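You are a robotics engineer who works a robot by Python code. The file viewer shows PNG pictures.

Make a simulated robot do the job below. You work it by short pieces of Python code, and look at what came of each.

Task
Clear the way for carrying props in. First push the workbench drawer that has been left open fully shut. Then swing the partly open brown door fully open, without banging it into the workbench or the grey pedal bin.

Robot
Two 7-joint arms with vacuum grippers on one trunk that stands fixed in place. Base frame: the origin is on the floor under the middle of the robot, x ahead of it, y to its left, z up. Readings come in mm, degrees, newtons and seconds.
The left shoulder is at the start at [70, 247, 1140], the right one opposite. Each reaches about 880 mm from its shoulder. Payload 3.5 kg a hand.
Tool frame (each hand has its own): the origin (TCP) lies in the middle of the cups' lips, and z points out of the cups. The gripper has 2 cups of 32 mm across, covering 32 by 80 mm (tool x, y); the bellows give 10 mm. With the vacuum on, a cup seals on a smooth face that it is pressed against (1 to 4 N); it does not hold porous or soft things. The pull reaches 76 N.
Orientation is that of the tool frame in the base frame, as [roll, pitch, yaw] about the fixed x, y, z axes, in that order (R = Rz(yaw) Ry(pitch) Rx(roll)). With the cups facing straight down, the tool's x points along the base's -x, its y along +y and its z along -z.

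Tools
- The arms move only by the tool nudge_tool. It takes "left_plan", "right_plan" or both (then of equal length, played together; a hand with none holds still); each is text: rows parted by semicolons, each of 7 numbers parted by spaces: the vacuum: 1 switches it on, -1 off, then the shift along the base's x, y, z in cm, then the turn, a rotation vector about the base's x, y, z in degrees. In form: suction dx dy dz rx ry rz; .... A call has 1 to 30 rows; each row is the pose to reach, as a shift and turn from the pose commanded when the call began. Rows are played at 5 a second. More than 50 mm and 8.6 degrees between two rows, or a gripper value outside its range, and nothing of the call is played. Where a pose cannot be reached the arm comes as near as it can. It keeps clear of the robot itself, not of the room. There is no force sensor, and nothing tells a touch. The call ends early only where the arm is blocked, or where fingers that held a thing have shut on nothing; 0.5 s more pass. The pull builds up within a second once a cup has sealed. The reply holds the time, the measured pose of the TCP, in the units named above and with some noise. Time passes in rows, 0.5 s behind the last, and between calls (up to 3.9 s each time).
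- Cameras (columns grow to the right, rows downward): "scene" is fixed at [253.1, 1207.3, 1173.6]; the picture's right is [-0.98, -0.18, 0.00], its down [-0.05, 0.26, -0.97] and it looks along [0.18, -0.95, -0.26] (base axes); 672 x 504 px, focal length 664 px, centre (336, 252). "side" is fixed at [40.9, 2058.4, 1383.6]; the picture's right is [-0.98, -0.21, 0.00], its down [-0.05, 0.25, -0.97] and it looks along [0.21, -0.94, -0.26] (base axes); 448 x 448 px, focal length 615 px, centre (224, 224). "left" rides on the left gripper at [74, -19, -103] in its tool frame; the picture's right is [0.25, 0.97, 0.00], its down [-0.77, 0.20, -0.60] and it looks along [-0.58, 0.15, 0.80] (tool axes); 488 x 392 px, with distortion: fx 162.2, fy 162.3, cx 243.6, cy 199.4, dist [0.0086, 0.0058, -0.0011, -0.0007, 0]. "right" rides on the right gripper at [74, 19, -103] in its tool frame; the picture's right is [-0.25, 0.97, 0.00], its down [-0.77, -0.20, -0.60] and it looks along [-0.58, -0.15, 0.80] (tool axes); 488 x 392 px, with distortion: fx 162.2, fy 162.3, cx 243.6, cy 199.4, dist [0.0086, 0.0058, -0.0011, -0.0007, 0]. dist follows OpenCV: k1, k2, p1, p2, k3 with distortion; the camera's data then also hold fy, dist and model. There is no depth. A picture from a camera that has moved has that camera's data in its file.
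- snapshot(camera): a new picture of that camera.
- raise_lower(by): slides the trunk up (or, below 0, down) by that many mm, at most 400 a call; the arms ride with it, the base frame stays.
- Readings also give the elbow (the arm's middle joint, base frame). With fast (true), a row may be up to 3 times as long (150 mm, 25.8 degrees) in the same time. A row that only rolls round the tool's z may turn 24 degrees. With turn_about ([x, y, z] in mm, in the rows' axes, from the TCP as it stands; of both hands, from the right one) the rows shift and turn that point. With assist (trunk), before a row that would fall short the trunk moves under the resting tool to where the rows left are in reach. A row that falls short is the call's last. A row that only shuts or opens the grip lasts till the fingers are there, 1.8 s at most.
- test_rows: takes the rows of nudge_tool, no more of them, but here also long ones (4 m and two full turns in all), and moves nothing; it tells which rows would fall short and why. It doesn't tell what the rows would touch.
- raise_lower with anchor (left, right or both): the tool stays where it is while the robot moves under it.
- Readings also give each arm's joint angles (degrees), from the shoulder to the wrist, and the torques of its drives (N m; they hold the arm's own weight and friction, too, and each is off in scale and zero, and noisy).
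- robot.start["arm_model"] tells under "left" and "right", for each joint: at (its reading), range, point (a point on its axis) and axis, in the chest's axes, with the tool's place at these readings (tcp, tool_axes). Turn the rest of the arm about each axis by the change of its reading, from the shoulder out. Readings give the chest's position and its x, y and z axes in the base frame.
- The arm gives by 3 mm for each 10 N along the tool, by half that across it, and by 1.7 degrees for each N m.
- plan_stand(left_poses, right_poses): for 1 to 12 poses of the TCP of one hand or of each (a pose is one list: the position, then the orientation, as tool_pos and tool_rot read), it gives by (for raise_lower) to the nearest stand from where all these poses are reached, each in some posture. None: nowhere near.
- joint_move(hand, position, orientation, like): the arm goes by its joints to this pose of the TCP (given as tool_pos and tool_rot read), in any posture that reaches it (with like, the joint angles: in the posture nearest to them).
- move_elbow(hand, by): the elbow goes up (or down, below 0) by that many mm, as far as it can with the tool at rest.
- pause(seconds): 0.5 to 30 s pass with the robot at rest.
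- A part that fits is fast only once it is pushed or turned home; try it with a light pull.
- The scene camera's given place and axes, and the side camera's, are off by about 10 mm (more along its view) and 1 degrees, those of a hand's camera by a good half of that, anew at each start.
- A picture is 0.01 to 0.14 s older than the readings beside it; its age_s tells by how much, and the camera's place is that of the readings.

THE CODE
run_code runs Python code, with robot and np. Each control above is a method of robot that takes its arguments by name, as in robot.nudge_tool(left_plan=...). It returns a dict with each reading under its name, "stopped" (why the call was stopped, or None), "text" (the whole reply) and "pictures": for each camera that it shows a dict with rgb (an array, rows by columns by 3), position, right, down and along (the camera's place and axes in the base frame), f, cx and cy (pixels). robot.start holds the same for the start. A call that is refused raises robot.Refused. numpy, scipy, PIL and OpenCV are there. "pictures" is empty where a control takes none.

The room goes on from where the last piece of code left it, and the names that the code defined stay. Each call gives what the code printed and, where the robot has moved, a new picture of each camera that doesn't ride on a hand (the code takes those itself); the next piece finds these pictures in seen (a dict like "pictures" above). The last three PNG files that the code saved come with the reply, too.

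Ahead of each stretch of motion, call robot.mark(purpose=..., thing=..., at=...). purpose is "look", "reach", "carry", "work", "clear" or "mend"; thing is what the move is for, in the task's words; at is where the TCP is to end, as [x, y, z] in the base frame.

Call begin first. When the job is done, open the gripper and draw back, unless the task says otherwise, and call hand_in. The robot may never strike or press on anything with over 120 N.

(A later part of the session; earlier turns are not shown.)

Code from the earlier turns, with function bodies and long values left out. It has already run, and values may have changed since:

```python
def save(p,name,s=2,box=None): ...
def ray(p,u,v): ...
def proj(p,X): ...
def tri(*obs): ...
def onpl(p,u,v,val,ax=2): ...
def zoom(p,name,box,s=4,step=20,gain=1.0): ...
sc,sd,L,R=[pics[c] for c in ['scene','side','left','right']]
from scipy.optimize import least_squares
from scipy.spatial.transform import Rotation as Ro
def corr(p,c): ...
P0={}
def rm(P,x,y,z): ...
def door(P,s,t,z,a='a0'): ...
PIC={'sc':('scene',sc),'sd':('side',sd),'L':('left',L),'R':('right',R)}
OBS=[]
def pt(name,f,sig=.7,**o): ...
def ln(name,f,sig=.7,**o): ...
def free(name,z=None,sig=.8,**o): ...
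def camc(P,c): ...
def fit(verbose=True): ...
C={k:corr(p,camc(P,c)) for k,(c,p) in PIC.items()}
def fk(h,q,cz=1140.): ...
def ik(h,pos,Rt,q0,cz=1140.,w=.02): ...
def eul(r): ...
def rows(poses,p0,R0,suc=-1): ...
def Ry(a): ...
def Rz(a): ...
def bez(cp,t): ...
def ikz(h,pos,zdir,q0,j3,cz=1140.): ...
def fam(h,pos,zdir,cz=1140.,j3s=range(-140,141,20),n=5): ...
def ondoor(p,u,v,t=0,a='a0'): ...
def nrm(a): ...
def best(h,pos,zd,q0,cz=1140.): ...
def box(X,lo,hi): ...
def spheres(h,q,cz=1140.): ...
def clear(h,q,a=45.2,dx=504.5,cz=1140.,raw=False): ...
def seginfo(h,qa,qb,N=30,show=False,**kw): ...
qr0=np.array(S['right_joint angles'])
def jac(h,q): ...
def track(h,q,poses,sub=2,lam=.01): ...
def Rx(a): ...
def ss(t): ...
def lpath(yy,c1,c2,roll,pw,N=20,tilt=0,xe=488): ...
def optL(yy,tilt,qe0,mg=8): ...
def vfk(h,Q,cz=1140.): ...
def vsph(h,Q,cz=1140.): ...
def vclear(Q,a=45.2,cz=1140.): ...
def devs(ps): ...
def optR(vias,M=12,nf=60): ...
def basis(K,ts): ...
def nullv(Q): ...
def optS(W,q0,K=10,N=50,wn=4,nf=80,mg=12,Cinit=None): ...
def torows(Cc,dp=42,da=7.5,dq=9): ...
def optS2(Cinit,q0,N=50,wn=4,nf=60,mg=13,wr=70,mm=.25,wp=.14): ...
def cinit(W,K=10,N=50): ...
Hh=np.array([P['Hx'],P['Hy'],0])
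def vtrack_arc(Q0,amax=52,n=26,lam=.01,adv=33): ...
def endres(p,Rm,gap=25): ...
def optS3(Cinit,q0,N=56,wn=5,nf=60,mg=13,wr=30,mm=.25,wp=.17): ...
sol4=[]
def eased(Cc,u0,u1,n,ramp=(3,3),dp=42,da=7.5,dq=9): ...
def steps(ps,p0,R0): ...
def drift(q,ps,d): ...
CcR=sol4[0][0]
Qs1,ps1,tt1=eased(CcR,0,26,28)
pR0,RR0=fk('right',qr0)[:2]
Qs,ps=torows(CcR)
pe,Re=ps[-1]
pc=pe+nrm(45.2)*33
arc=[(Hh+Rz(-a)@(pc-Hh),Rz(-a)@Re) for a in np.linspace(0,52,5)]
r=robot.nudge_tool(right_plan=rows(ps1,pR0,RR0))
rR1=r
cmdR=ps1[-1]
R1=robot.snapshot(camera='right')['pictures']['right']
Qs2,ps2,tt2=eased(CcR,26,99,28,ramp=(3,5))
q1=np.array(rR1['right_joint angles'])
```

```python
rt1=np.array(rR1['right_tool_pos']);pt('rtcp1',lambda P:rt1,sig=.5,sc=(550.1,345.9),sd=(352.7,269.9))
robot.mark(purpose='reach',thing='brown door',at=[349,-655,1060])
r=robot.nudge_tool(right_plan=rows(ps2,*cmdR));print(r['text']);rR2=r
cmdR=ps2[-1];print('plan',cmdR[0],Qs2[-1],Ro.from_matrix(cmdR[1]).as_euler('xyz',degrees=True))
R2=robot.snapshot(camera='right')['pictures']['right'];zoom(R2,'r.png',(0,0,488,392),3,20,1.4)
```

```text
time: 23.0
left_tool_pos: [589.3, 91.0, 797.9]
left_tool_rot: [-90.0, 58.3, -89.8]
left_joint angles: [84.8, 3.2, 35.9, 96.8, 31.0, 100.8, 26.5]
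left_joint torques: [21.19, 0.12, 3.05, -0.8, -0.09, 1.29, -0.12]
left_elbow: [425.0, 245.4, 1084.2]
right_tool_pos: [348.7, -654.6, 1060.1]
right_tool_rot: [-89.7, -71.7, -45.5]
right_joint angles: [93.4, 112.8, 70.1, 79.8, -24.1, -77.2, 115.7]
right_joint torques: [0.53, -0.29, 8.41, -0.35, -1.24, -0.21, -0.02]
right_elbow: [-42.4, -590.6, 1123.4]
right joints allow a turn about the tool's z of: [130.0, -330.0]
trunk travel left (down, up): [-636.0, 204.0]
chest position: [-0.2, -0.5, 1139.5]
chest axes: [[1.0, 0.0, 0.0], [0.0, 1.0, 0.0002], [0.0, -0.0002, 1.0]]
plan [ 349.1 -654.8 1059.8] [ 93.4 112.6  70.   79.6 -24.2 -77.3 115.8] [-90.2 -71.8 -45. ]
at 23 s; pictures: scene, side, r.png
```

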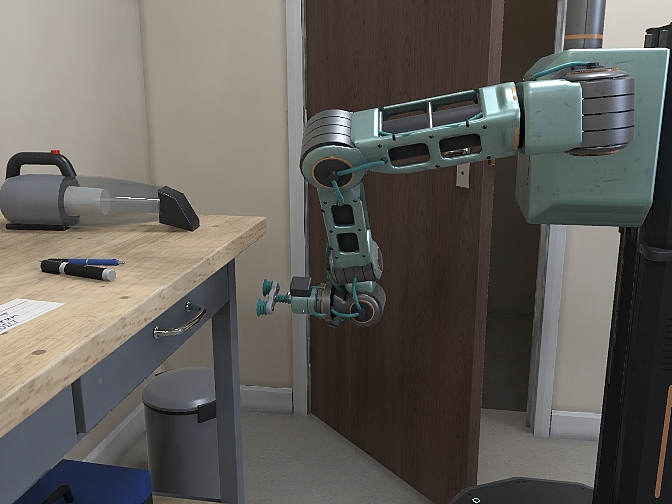

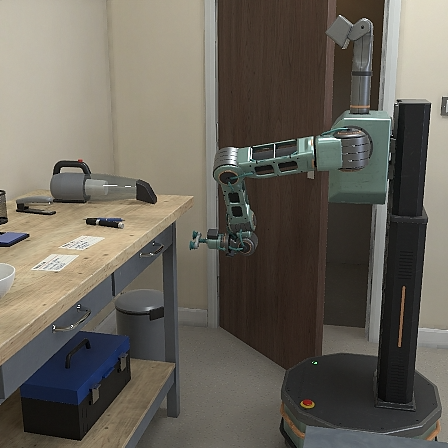

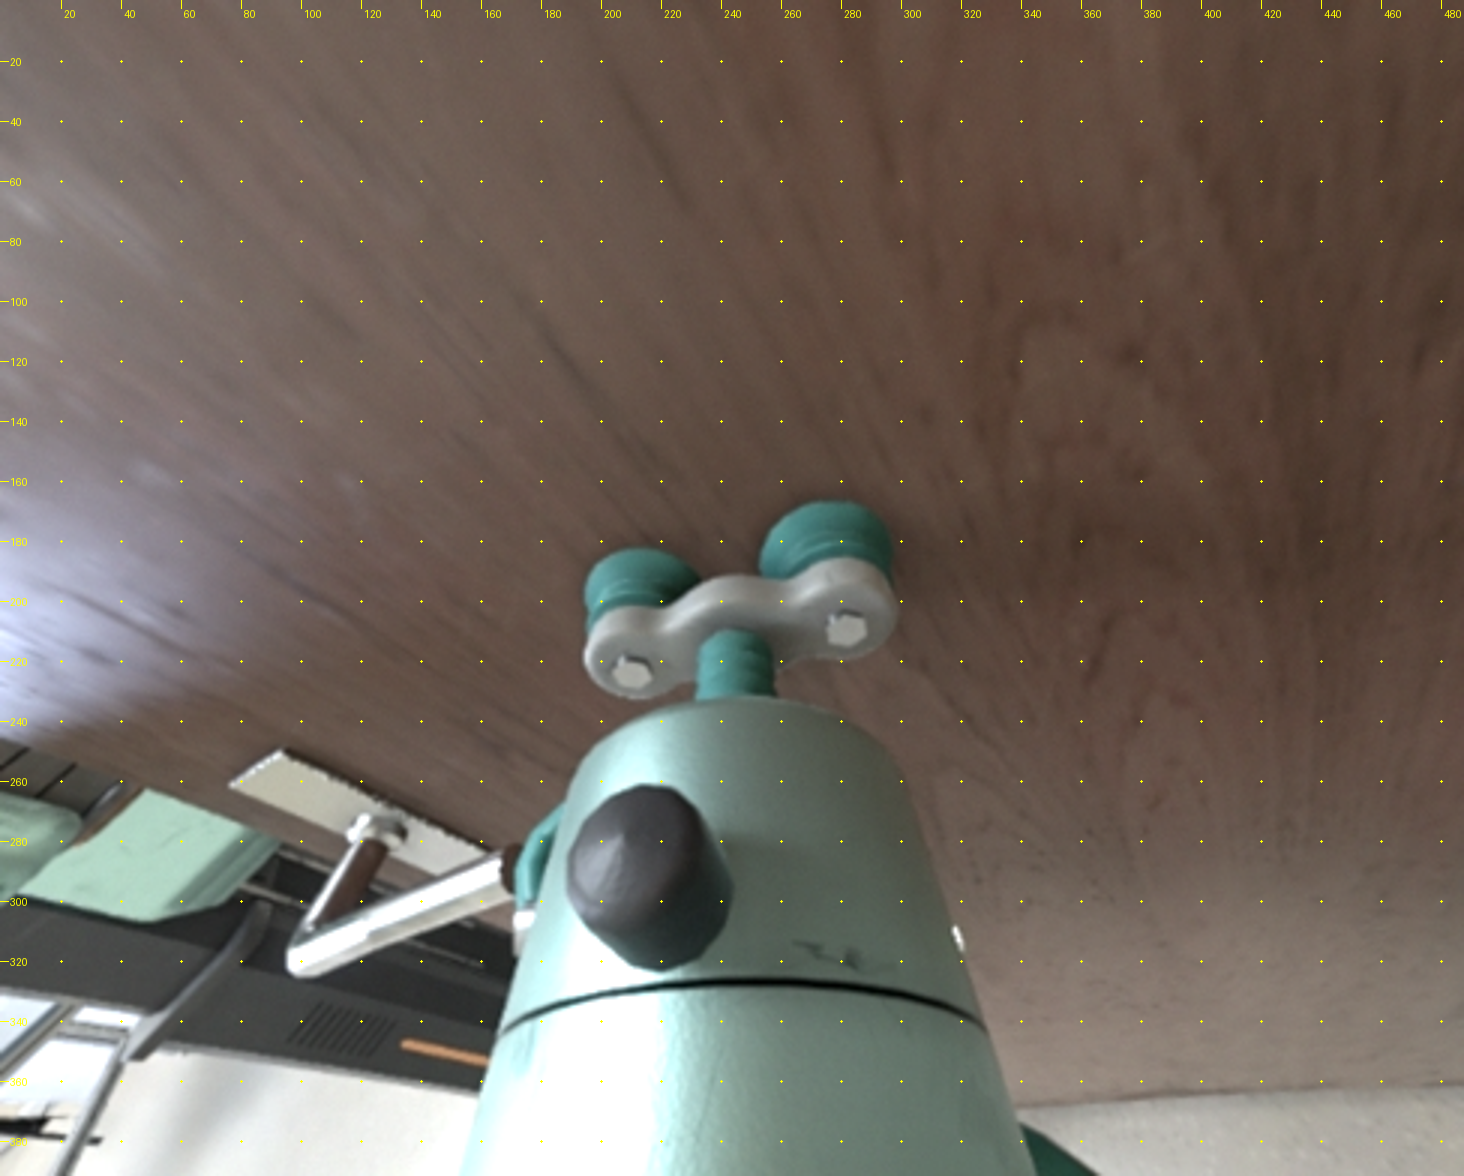

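```python
PIC['R2']=('right',R2)
ln('dedge2',lambda P:(door(P,P['W'],-P['T'],0),door(P,P['W'],-P['T'],500)),R2=[(0,245.5),(48,262),(92,279),(171,310)])
ln('dbot2',lambda P:(door(P,0,-P['T'],P['gz']),door(P,700,-P['T'],P['gz'])),R2=[(340,368.5),(487,361.5)])
P0.update(ps0=697,ps1=737,pz1=1080)
pt('pl0',lambda P:door(P,P['ps0'],3,P['pz1']),sc=(458.3,124.3),sd=(307.7,140.3))
pt('pl1',lambda P:door(P,P['ps1'],1,P['pz1']),sc=(470.7,125),sd=(315,141))
pt('pl0b',lambda P:door(P,P['ps0'],-P['T']-2,P['pz1']),R2=(93.7,249))
pt('pl1b',lambda P:door(P,P['ps1'],-P['T']-3,P['pz1']),R2=(76,261))
P0.update(Kx=740,Ky=-948)
ln('knuckle',lambda P:(np.array([P['Kx'],P['Ky'],0]),np.array([P['Kx'],P['Ky'],900])),R=[(28,274),(62,246)],sc=[(305.5,115),(309,364)],L=[(10,70)])
P=fit()
C={k:corr(p,camc(P,c)) for k,(c,p) in PIC.items()}
H=door(P,0,0,0);e=door(P,1,0,0)-H;n=door(P,0,1,0)-H
print('s',(cmdR[0]-H)@e,'gap',-(cmdR[0]-H)@n-P['T'])
zoom(sc,'a.png',(285,90,330,150),16,5,1.4);zoom(R,'b.png',(0,220,90,310),10,10,1.6)
```

```text
scene0=6.0±3.2; scene1=-6.5±2.0; scene2=-3.6±2.2; scene3=0.6±0.1; scene4=0.3±0.1; scene5=0.2±0.1; side0=4.8±5.2; side1=-6.5±3.6; side2=4.2±4.5; side3=0.0±0.1; side4=-0.2±0.1; side5=0.2±0.1; left0=4.9±2.6; left1=6.2±1.5; left2=9.2±1.6; left3=0.1±0.2; left4=0.2±0.2; left5=-0.0±0.1; right0=2.0±2.6; right1=2.1±1.5; right2=1.2±1.9; right3=0.1±0.1; right4=-0.4±0.2; right5=1.2±0.1; psi=-0.1±0.1; bx=647.8±1.2; by=-145.9±2.2; bz=900.3±1.0; bt=36.2±1.0; dx=504.3±1.0; dy0=-44.4±2.0; dy1=502.8±2.4; dz1=857.5±1.0; dz0=741.0±1.3; dt=16.4±0.6; cx=704.2±1.8; hz=799.6±1.2; hy0=163.7±2.5; hy1=292.5±2.5; Hx=736.3±2.9; Hy=-947.8±4.0; W=780.4±4.1; a0=45.3±0.2; T=40.8±1.5; gz=9.2±2.3; bD=643.3±7.3; knot1x=720.8±1.6; knot1y=-35.5±2.3; knot2x=680.1±1.9; knot2y=422.4±2.6; knot3x=680.4±2.2; knot3y=611.4±2.6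; pentipx=758.0±2.0; pentipy=272.9±2.8; pentipz=905.7±1.5; spotx=632.7±1.5; spoty=110.2±2.2; spotz=748.3±1.7; erasx=610.8±2.1; erasy=167.7±3.8; erasz=759.1±5.2; fr1x=749.8±4.0; fr1y=-940.0±5.6; fr2x=802.9±4.0; fr2y=-938.7±5.4; fr3x=-50.6±3.1; fr3y=-934.8±6.0; legx=707.5±3.8; legy=-60.6±5.2; cy=525.0±2.9; ps0=697.9±4.1; ps1=739.5±4.3; pz1=1080.7±1.2; Kx=750.6±7.3; Ky=-991.8±23.0
rms 0.6556274048933811 [(('bedge', 'L'), np.float64(4.1)), (('bedge', 'sc'), np.float64(-2.0)), (('right5', 'prior'), np.float64(2.4))]
s 480.7173784090763 gap 28.018372175725183
at 23 s; pictures: a.png, b.png
```

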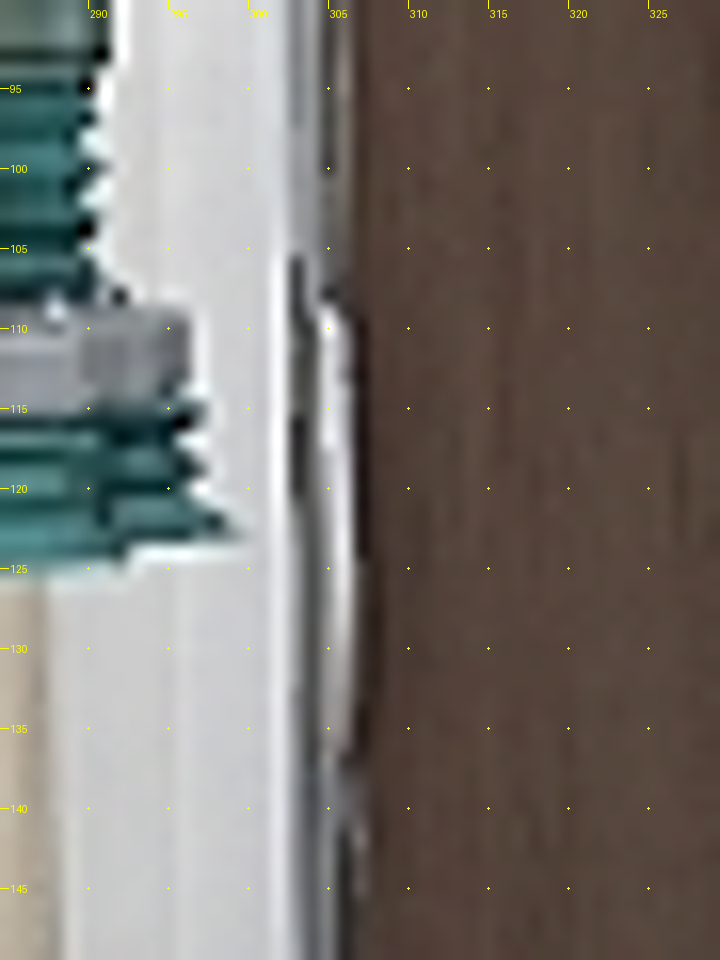

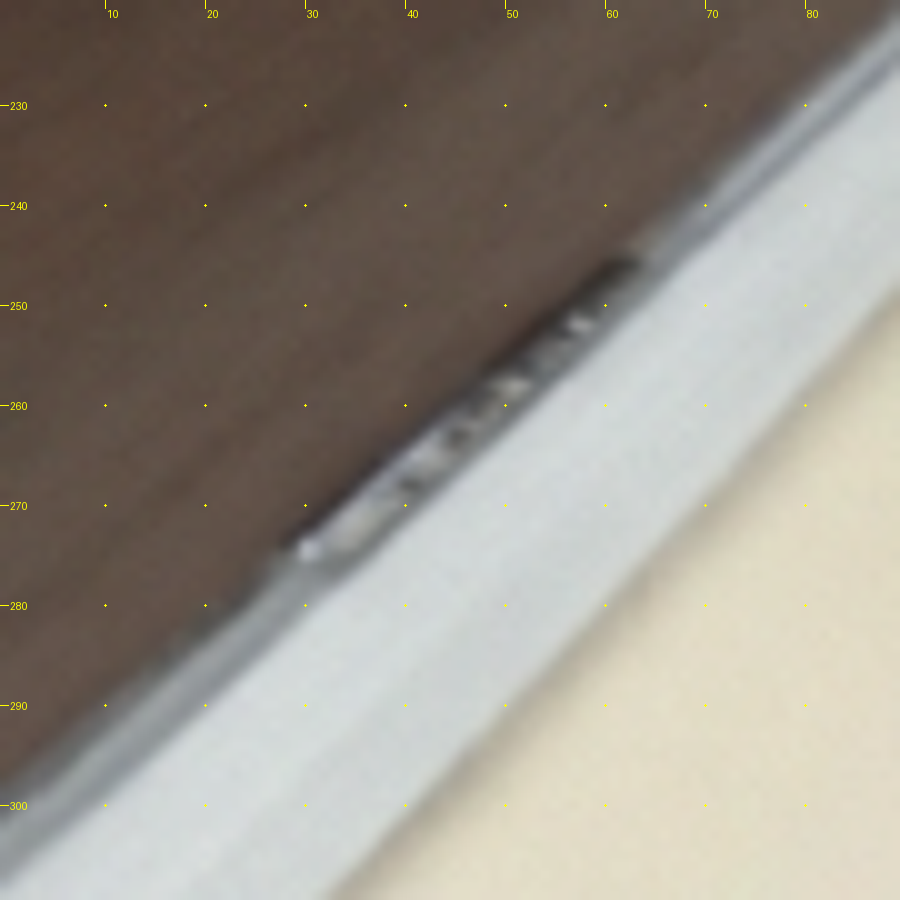

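```python
Hh=np.array([738.5,-947,0]);pA,RA=cmdR;A0=45.3
pC=pA+nrm(A0)*34;rad=np.hypot(*(pC-Hh)[:2]);mmdeg=rad*np.pi/180
def dpose(d):
    if d<=34:return pA+nrm(A0)*d,RA
    a=(d-34)/mmdeg;return Hh+Rz(-a)@(pC-Hh),Rz(-a)@RA
def dang(a):return 34+(a-A0)*mmdeg
v=np.interp(np.arange(30),[0,1,4,10,20,29],[5,8,8,18,18,1.5]);ds=np.cumsum(v)/v.sum()*dang(86)
sw=[dpose(d) for d in ds];Qt,E=track('right',rR2['right_joint angles'],sw);print(rad,ds[:6],steps(sw,*cmdR),Qt[-1],E.max())
t=robot.test_rows(right_plan=rows(sw,*cmdR,suc=1))['text'];print(t);assert 'every row' in t
robot.mark(purpose='work',thing='brown door',at=[round(float(x)) for x in sw[-1][0]])
r=robot.nudge_tool(right_plan=rows(sw,*cmdR,suc=1));print(r['text']);rR3=r
cmdR=sw[-1];print('cmd',cmdR[0],'err',np.array(r['right_tool_pos'])-cmdR[0],np.degrees(Ro.from_matrix(eul(r['right_tool_rot'])@cmdR[1].T).as_rotvec()))
R3=robot.snapshot(camera='right')['pictures']['right'];zoom(R3,'r.png',(0,0,488,392),3,20,1.4)
```

```text
483.0851182056158 [ 5.  12.9 20.9 28.8 36.8 46.4] (np.float64(17.9), np.float64(2.1)) [ 82.4  78.6  82.6 102.9 -15.8  19.7 103.1] 0.19953082547635811
every row is in reach
time: 29.3
left_tool_pos: [588.6, 92.8, 797.9]
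left_tool_rot: [-89.9, 58.3, -89.7]
left_joint angles: [84.8, 3.3, 35.8, 97.0, 30.9, 100.9, 26.5]
left_joint torques: [21.06, -0.06, 2.6, -1.18, -0.09, 1.28, -0.04]
left_elbow: [426.5, 249.5, 1082.2]
right_tool_pos: [666.3, -466.4, 1059.8]
right_tool_rot: [-90.6, -71.8, -85.7]
right_joint angles: [84.1, 78.5, 80.6, 103.5, -16.0, 20.6, 103.3]
right_joint torques: [18.84, -15.29, 15.27, -9.22, -1.74, 0.31, 0.07]
right_elbow: [170.5, -592.2, 1127.5]
right joints allow a turn about the tool's z of: [70.0, -280.0]
trunk travel left (down, up): [-636.0, 204.0]
chest position: [-0.5, 1.0, 1140.2]
chest axes: [[1.0, 0.0, 0.0008], [0.0, 1.0, -0.0006], [-0.0008, 0.0006, 1.0]]
cmd [ 667.7 -469.1 1059.8] err [-1.4  2.7 -0. ] [ 0.   0.1 -0.4]
at 29 s; pictures: scene, side, r.png
```

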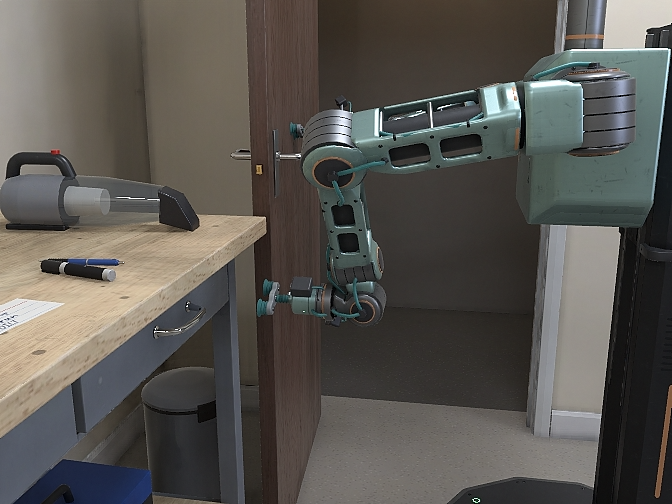

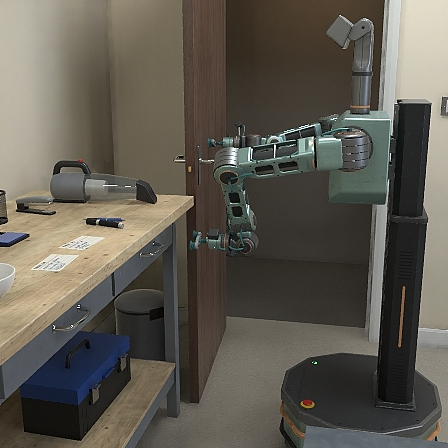

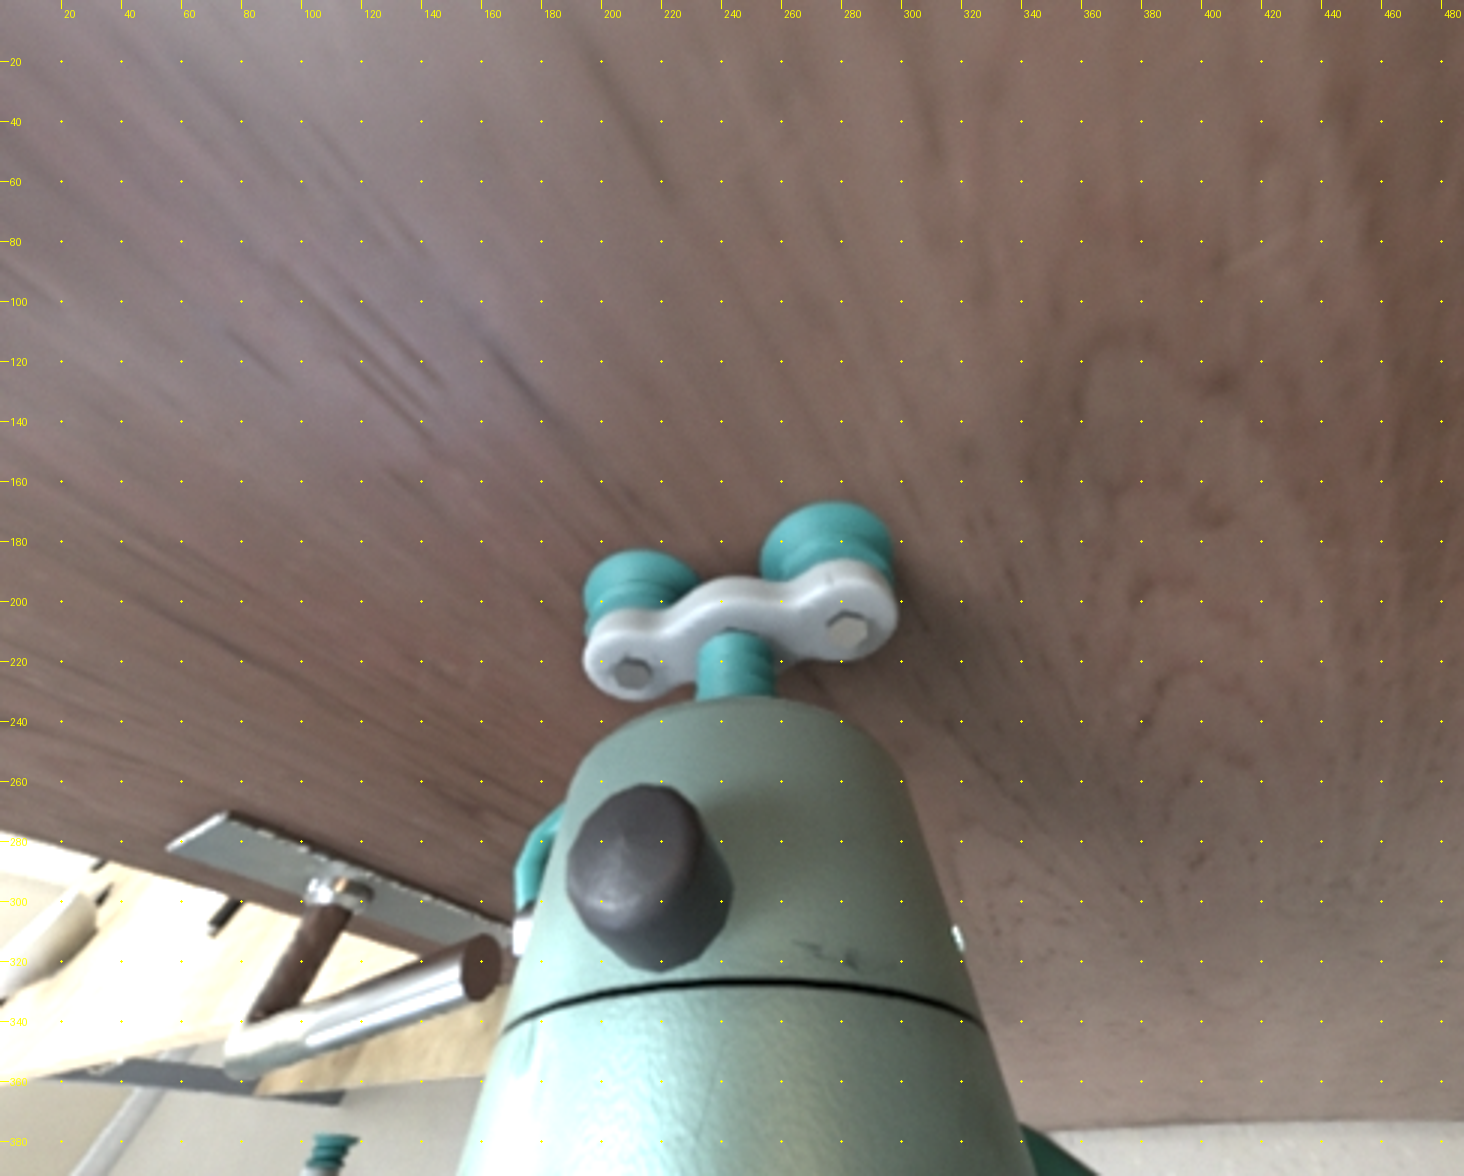

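```python
sc3,sd3=seen['scene'],seen['side']
zoom(sc3,'a.png',(200,0,350,230),5,10,1.6);zoom(sc3,'b.png',(120,340,340,504),6,10,2.2);zoom(sd3,'c.png',(100,275,250,430),7,10,2.2)
```

```text
at 29 s; pictures: a.png, b.png, c.png
```

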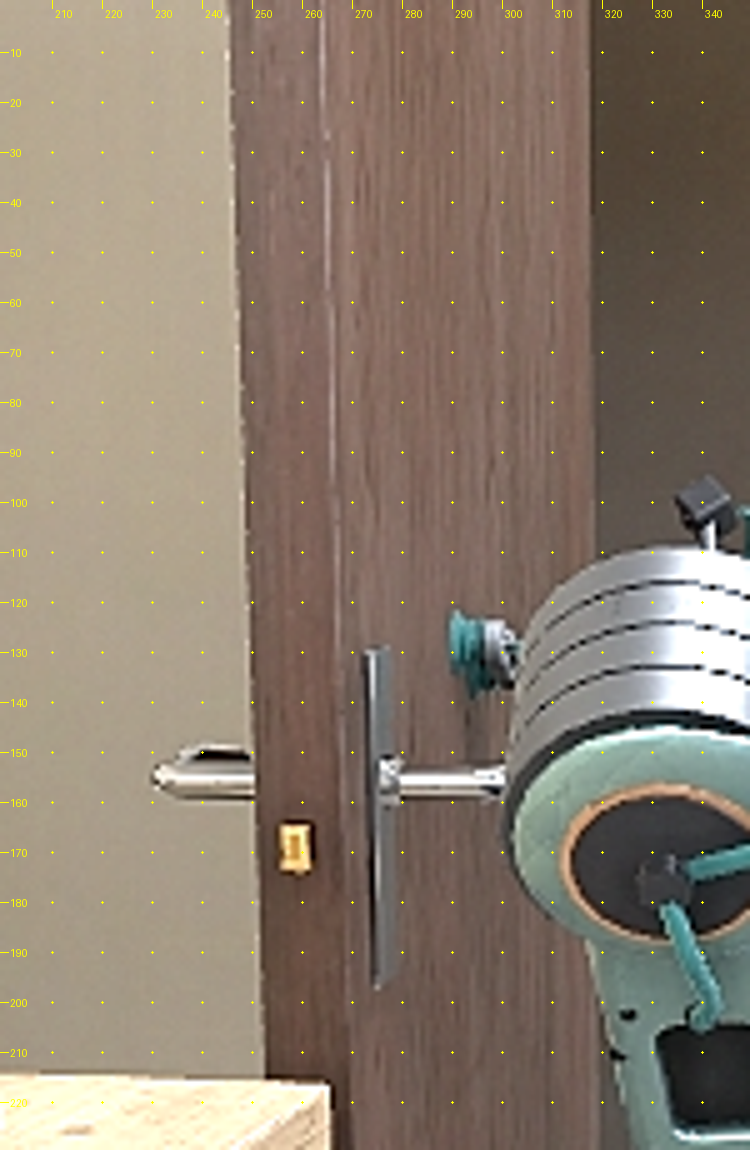

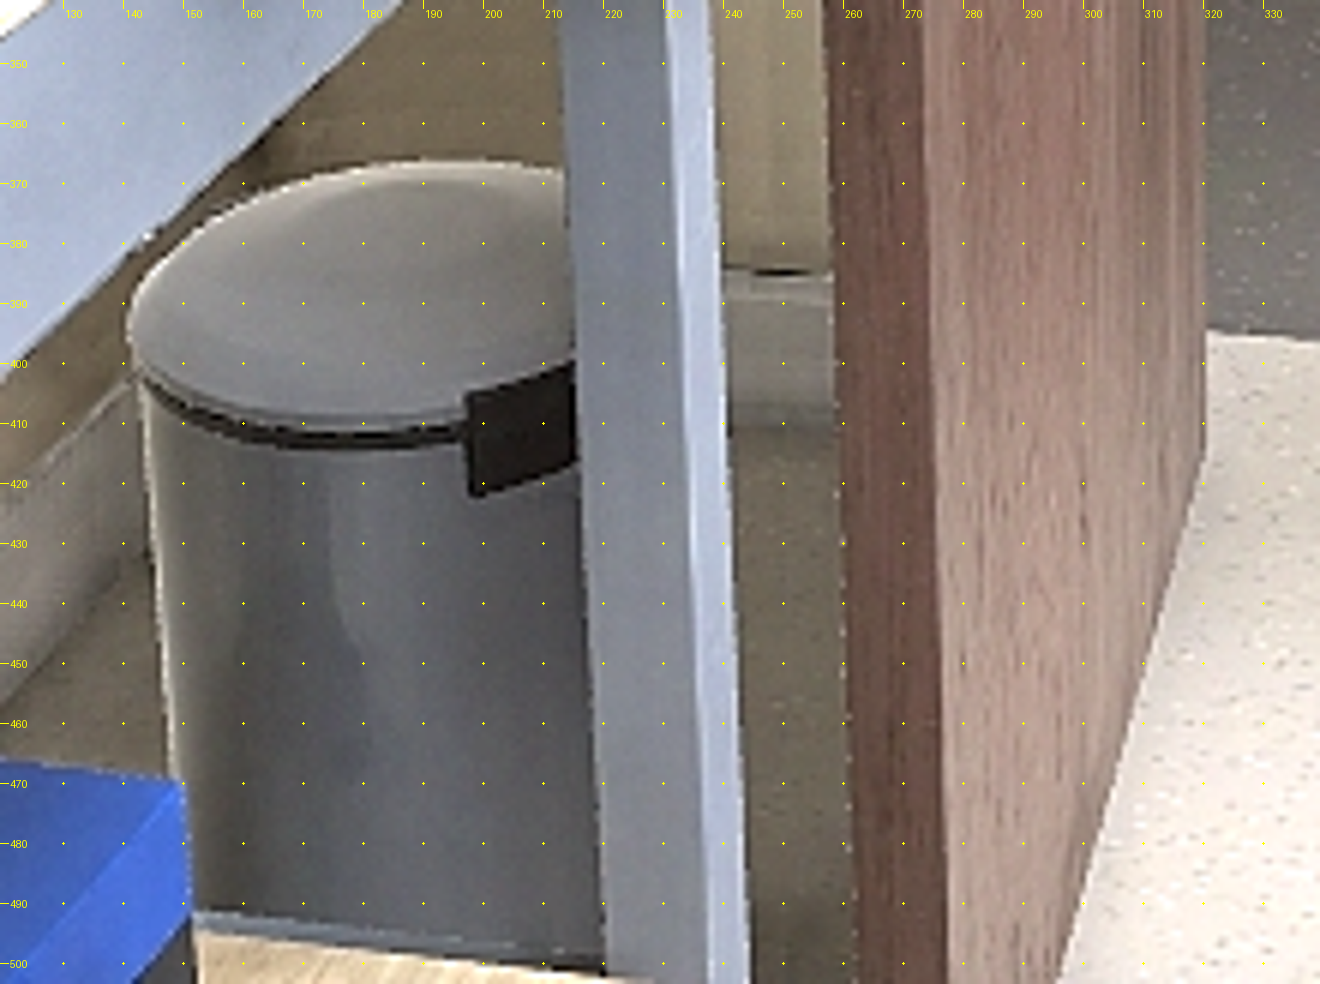

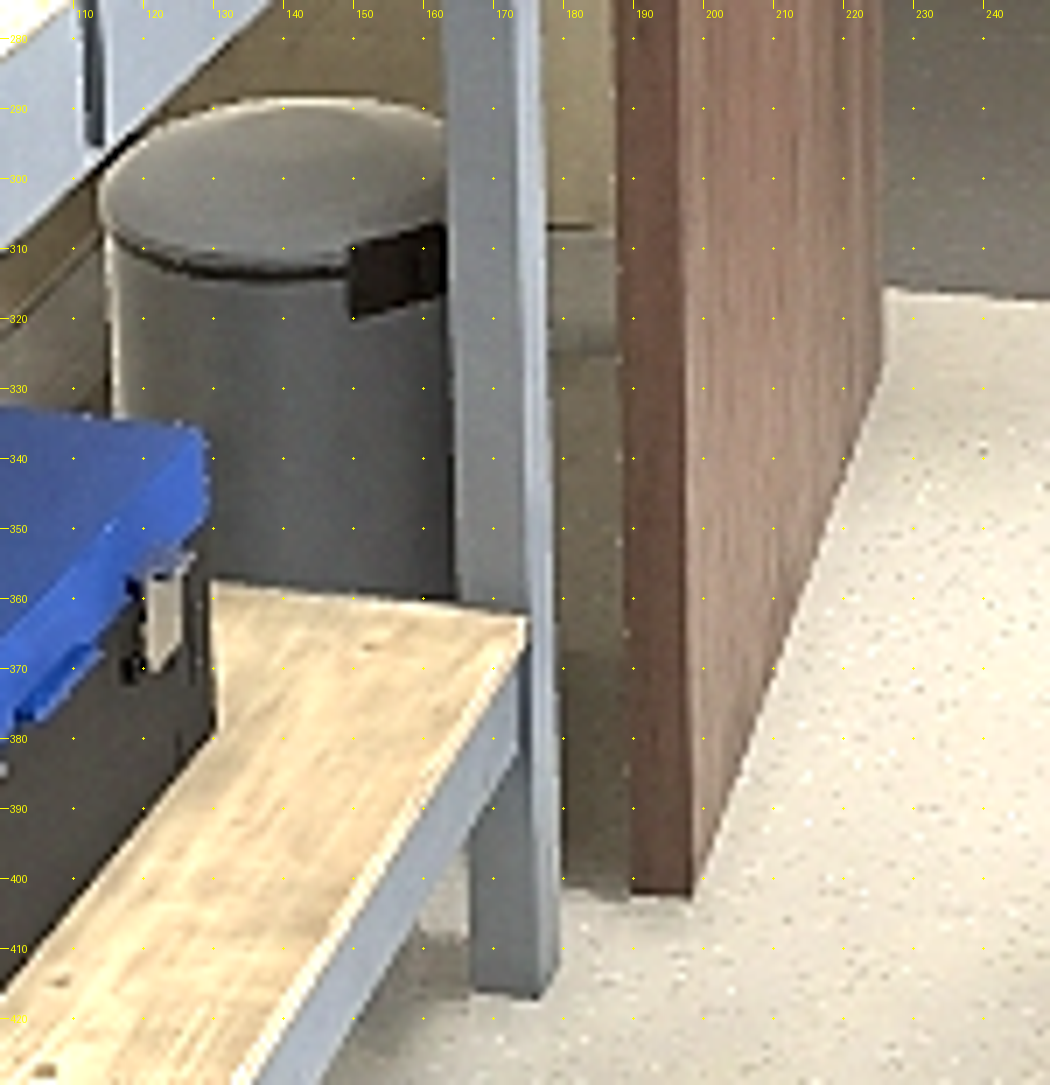

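```python
PIC['R3']=('right',R3);P0['a1']=86.5
OBS[:]=[o for o in OBS if o[1]!='knuckle'];P0.pop('Kx');P0.pop('Ky')
ln('e1',lambda P:(door(P,P['W'],0,0,'a1'),door(P,P['W'],0,500,'a1')),sc=[(245.3,10),(249,110),(252.3,210),(257,350),(262,500)],sd=[(187.3,280)])
ln('e2',lambda P:(door(P,P['W'],-P['T'],0,'a1'),door(P,P['W'],-P['T'],500,'a1')),sc=[(264.3,10),(266.5,90),(273.5,350),(277.7,500)],sd=[(197,280)],R3=[(0,276.5),(100,305),(152,320.5)])
ln('e3',lambda P:(door(P,0,-P['T'],0,'a1'),door(P,0,-P['T'],500,'a1')),sc=[(317.3,10),(318.3,100),(320.3,400)],sd=[(225.7,320)])
pt('c1',lambda P:door(P,P['W'],-P['T'],P['gz'],'a1'),sd=(198.7,402.7))
pt('c2',lambda P:door(P,0,-P['T'],P['gz'],'a1'),sd=(225.8,326.3),sc=(320.5,413.5))
ln('b1',lambda P:(door(P,0,-P['T'],P['gz'],'a1'),door(P,700,-P['T'],P['gz'],'a1')),sc=[(295.5,503)],R3=[(350,376.7),(487,373.3)])
P=fit(False);print({k:round(P[k],1) for k in ('a0','a1','Hx','Hy','W','T','by','bx','gz')})
C={k:corr(p,camc(P,c)) for k,(c,p) in PIC.items()}
bp=[onpl(C['R'],*uv,0) for uv in [(249,133),(240,136.3),(234,146),(258,136)]]+[onpl(C['L'],*uv,0) for uv in [(160,118.5),(172,123),(180,132),(183,141)]]
sil=[ray(C['sc'],142.7,408),ray(C['sc'],147.7,468),ray(C['sd'],115.3,330),ray(C['R'],233,157),ray(C['L'],140,128)]
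def rb(x):return [np.hypot(*(b[:2]-x[:2]))-x[2] for b in bp]+[2*(abs((x[0]-o[0])*d[1]-(x[1]-o[1])*d[0])/np.hypot(*d[:2])-x[2]) for o,d in sil]
s=least_squares(rb,[958,-390,124]);B=s.x;print('bin',B,s.fun)
Hp=np.array([P['Hx'],P['Hy']]);v=B[:2]-Hp
print('body contact',90+np.degrees(np.arctan2(v[0],v[1])-np.arcsin((B[2]+3)/np.hypot(*v))))
b1=tri((C['R'],264.3,153.3),(C['L'],163,146.5),(C['sd'],149.5,310),(C['sc'],198,405.5));print(b1)
for X in (onpl(C['R'],254,147.5,b1[0][2]),onpl(C['L'],152.5,137,b1[0][2])):print('block',X,90+np.degrees(np.arctan2(*(X[:2]-Hp))))
def edge_angle(p):
    g=np.asarray(p['rgb']).astype(float)[...,1];out=[]
    for v0 in (20,60,100):
        row=g[v0-8:v0+9].mean(0);d=np.diff(row);i=160+np.argmin(d[160:255]);w=-np.minimum(d[i-1:i+2],0);u=i+.5+(w@[-1,0,1])/w.sum()
        o,dd=ray(C['sc'],u,v0);f=lambda a:(lambda X:(X[0]-o[0])*dd[1]-(X[1]-o[1])*dd[0])(door(P,P['W'],0,0,float(a[0])))
        out.append(round(least_squares(f,[90.]).x[0],2))
    return out
print(edge_angle(sc3))
```

```text
{'a0': np.float64(45.0), 'a1': np.float64(86.3), 'Hx': np.float64(736.5), 'Hy': np.float64(-950.0), 'W': np.float64(778.9), 'T': np.float64(39.6), 'by': np.float64(-146.9), 'bx': np.float64(648.2), 'gz': np.float64(7.5)}
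bin [ 961.1 -391.5  123. ] [ 4.3  3.   3.1  2.2  3.7 -0.5 -3.4 -1.9 -0.7 -1.2  2.5  0.4 -6.2]
body contact 99.82521860905378
(array([ 880.7, -280.1,  358.9]), [5.6, 14.2, 5.9, 6.2])
block [ 830.5 -337.8  358.9] 98.72752169698805
block [ 829.7 -321.7  358.9] 98.43582773427356
[np.float64(86.27), np.float64(86.23), np.float64(86.24)]
at 29 s; pictures: none, as the robot has not moved
```

```python
def dp2(a,ro):
    p,Rm=dpose(dang(a));return p+ro*np.array([-np.cos(np.radians(a)),np.sin(np.radians(a)),0]),Rm
def swing(a0,a1,ro0,ro1,N):
    global cmdR
    sw=[dp2(a0+(a1-a0)*ss(i/N),ro0+(ro1-ro0)*ss(i/N)) for i in range(1,N+1)]
    robot.mark(purpose='work',thing='brown door',at=[round(float(x)) for x in sw[-1][0]])
    r=robot.nudge_tool(right_plan=rows(sw,*cmdR,suc=1));print('\n'.join(l for l in r['text'].split('\n') if not l.startswith('left')))
    cmdR=sw[-1];print('cmd',cmdR[0],'err',np.array(r['right_tool_pos'])-cmdR[0],np.degrees(Ro.from_matrix(eul(r['right_tool_rot'])@cmdR[1].T).as_rotvec()))
    return r
rR4=swing(86,91.7,0,3,10)
R4=robot.snapshot(camera='right')['pictures']['right'];zoom(R4,'r.png',(0,0,488,392),3,20,1.4)
sc4=robot.snapshot(camera='scene')['pictures']['scene'];print(edge_angle(sc4))
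```

```text
time: 31.6
right_tool_pos: [714.8, -460.6, 1060.3]
right_tool_rot: [-90.4, -71.9, -91.3]
right_joint angles: [80.3, 70.2, 86.5, 96.0, -14.4, 27.2, 103.1]
right_joint torques: [20.94, -10.18, 14.14, -10.51, -1.31, 0.05, 0.0]
right_elbow: [218.8, -573.1, 1113.8]
right joints allow a turn about the tool's z of: [70.0, -360.0]
trunk travel left (down, up): [-636.0, 204.0]
chest position: [-1.1, 0.5, 1141.9]
chest axes: [[1.0, 0.0, 0.0008], [0.0, 1.0, -0.0004], [-0.0008, 0.0004, 1.0]]
cmd [ 715.6 -461.5 1059.8] err [-0.8  0.9  0.5] [-0.1  0.1 -0.1]
[np.float64(91.97), np.float64(91.97), np.float64(91.98)]
at 32 s; pictures: scene, side, r.png
```

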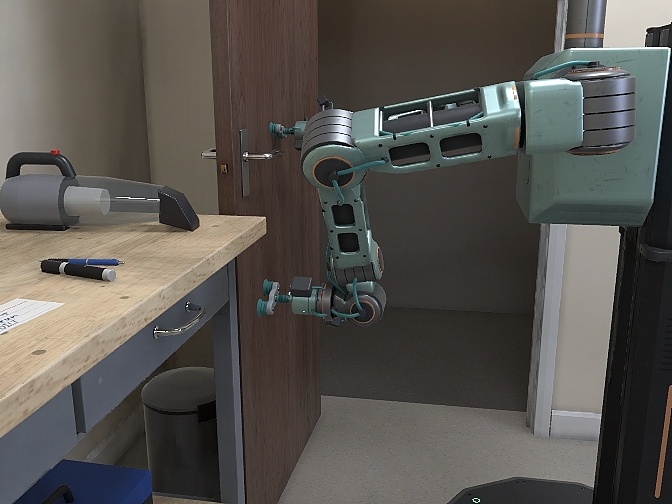

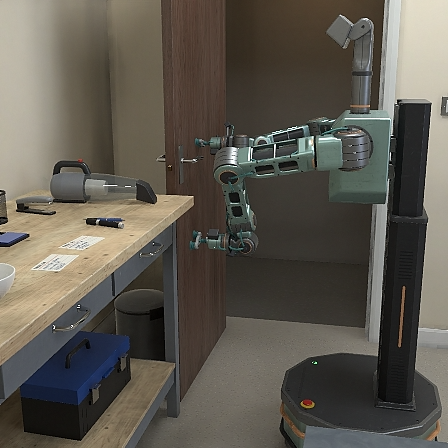

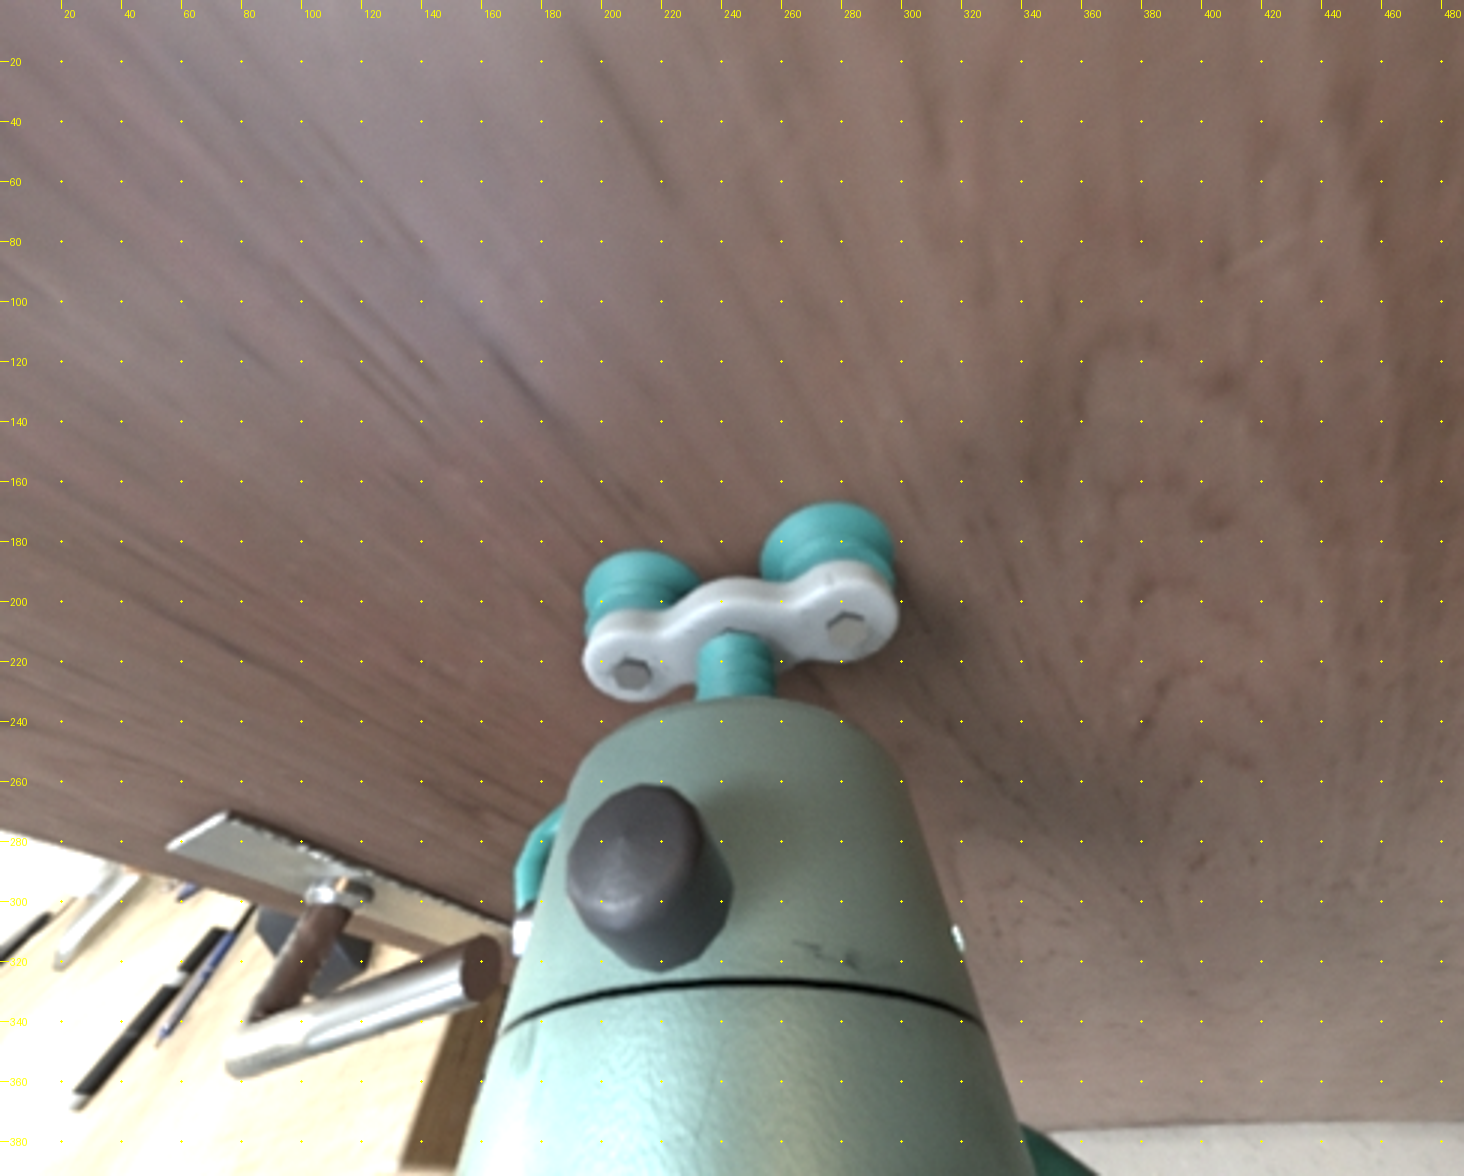

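```python
rR5=swing(91.7,95.8,3,4.2,9)
R5=robot.snapshot(camera='right')['pictures']['right'];zoom(R5,'r.png',(0,0,488,392),3,20,1.4)
sc5=robot.snapshot(camera='scene')['pictures']['scene'];print(edge_angle(sc5));zoom(sc5,'b.png',(120,340,340,504),6,10,2.6)
sd5=robot.snapshot(camera='side')['pictures']['side'];zoom(sd5,'c.png',(100,275,250,430),7,10,2.6)
```

```text
time: 33.7
right_tool_pos: [748.8, -460.7, 1061.2]
right_tool_rot: [-90.5, -71.9, -95.4]
right_joint angles: [81.0, 64.0, 86.6, 89.2, -13.6, 30.8, 103.9]
right_joint torques: [21.84, -9.01, 13.18, -10.21, -1.07, -0.55, 0.04]
right_elbow: [251.5, -555.5, 1109.1]
right joints allow a turn about the tool's z of: [80.0, -360.0]
trunk travel left (down, up): [-636.0, 204.0]
chest position: [-1.1, 0.2, 1141.9]
chest axes: [[1.0, -0.0001, 0.0008], [0.0001, 1.0, -0.0001], [-0.0008, 0.0001, 1.0]]
cmd [ 750.5 -459.9 1059.8] err [-1.7 -0.8  1.4] [-0.1  0.1 -0.2]
[np.float64(96.13), np.float64(96.14), np.float64(96.15)]
at 34 s; pictures: scene, side, r.png, b.png, c.png
```

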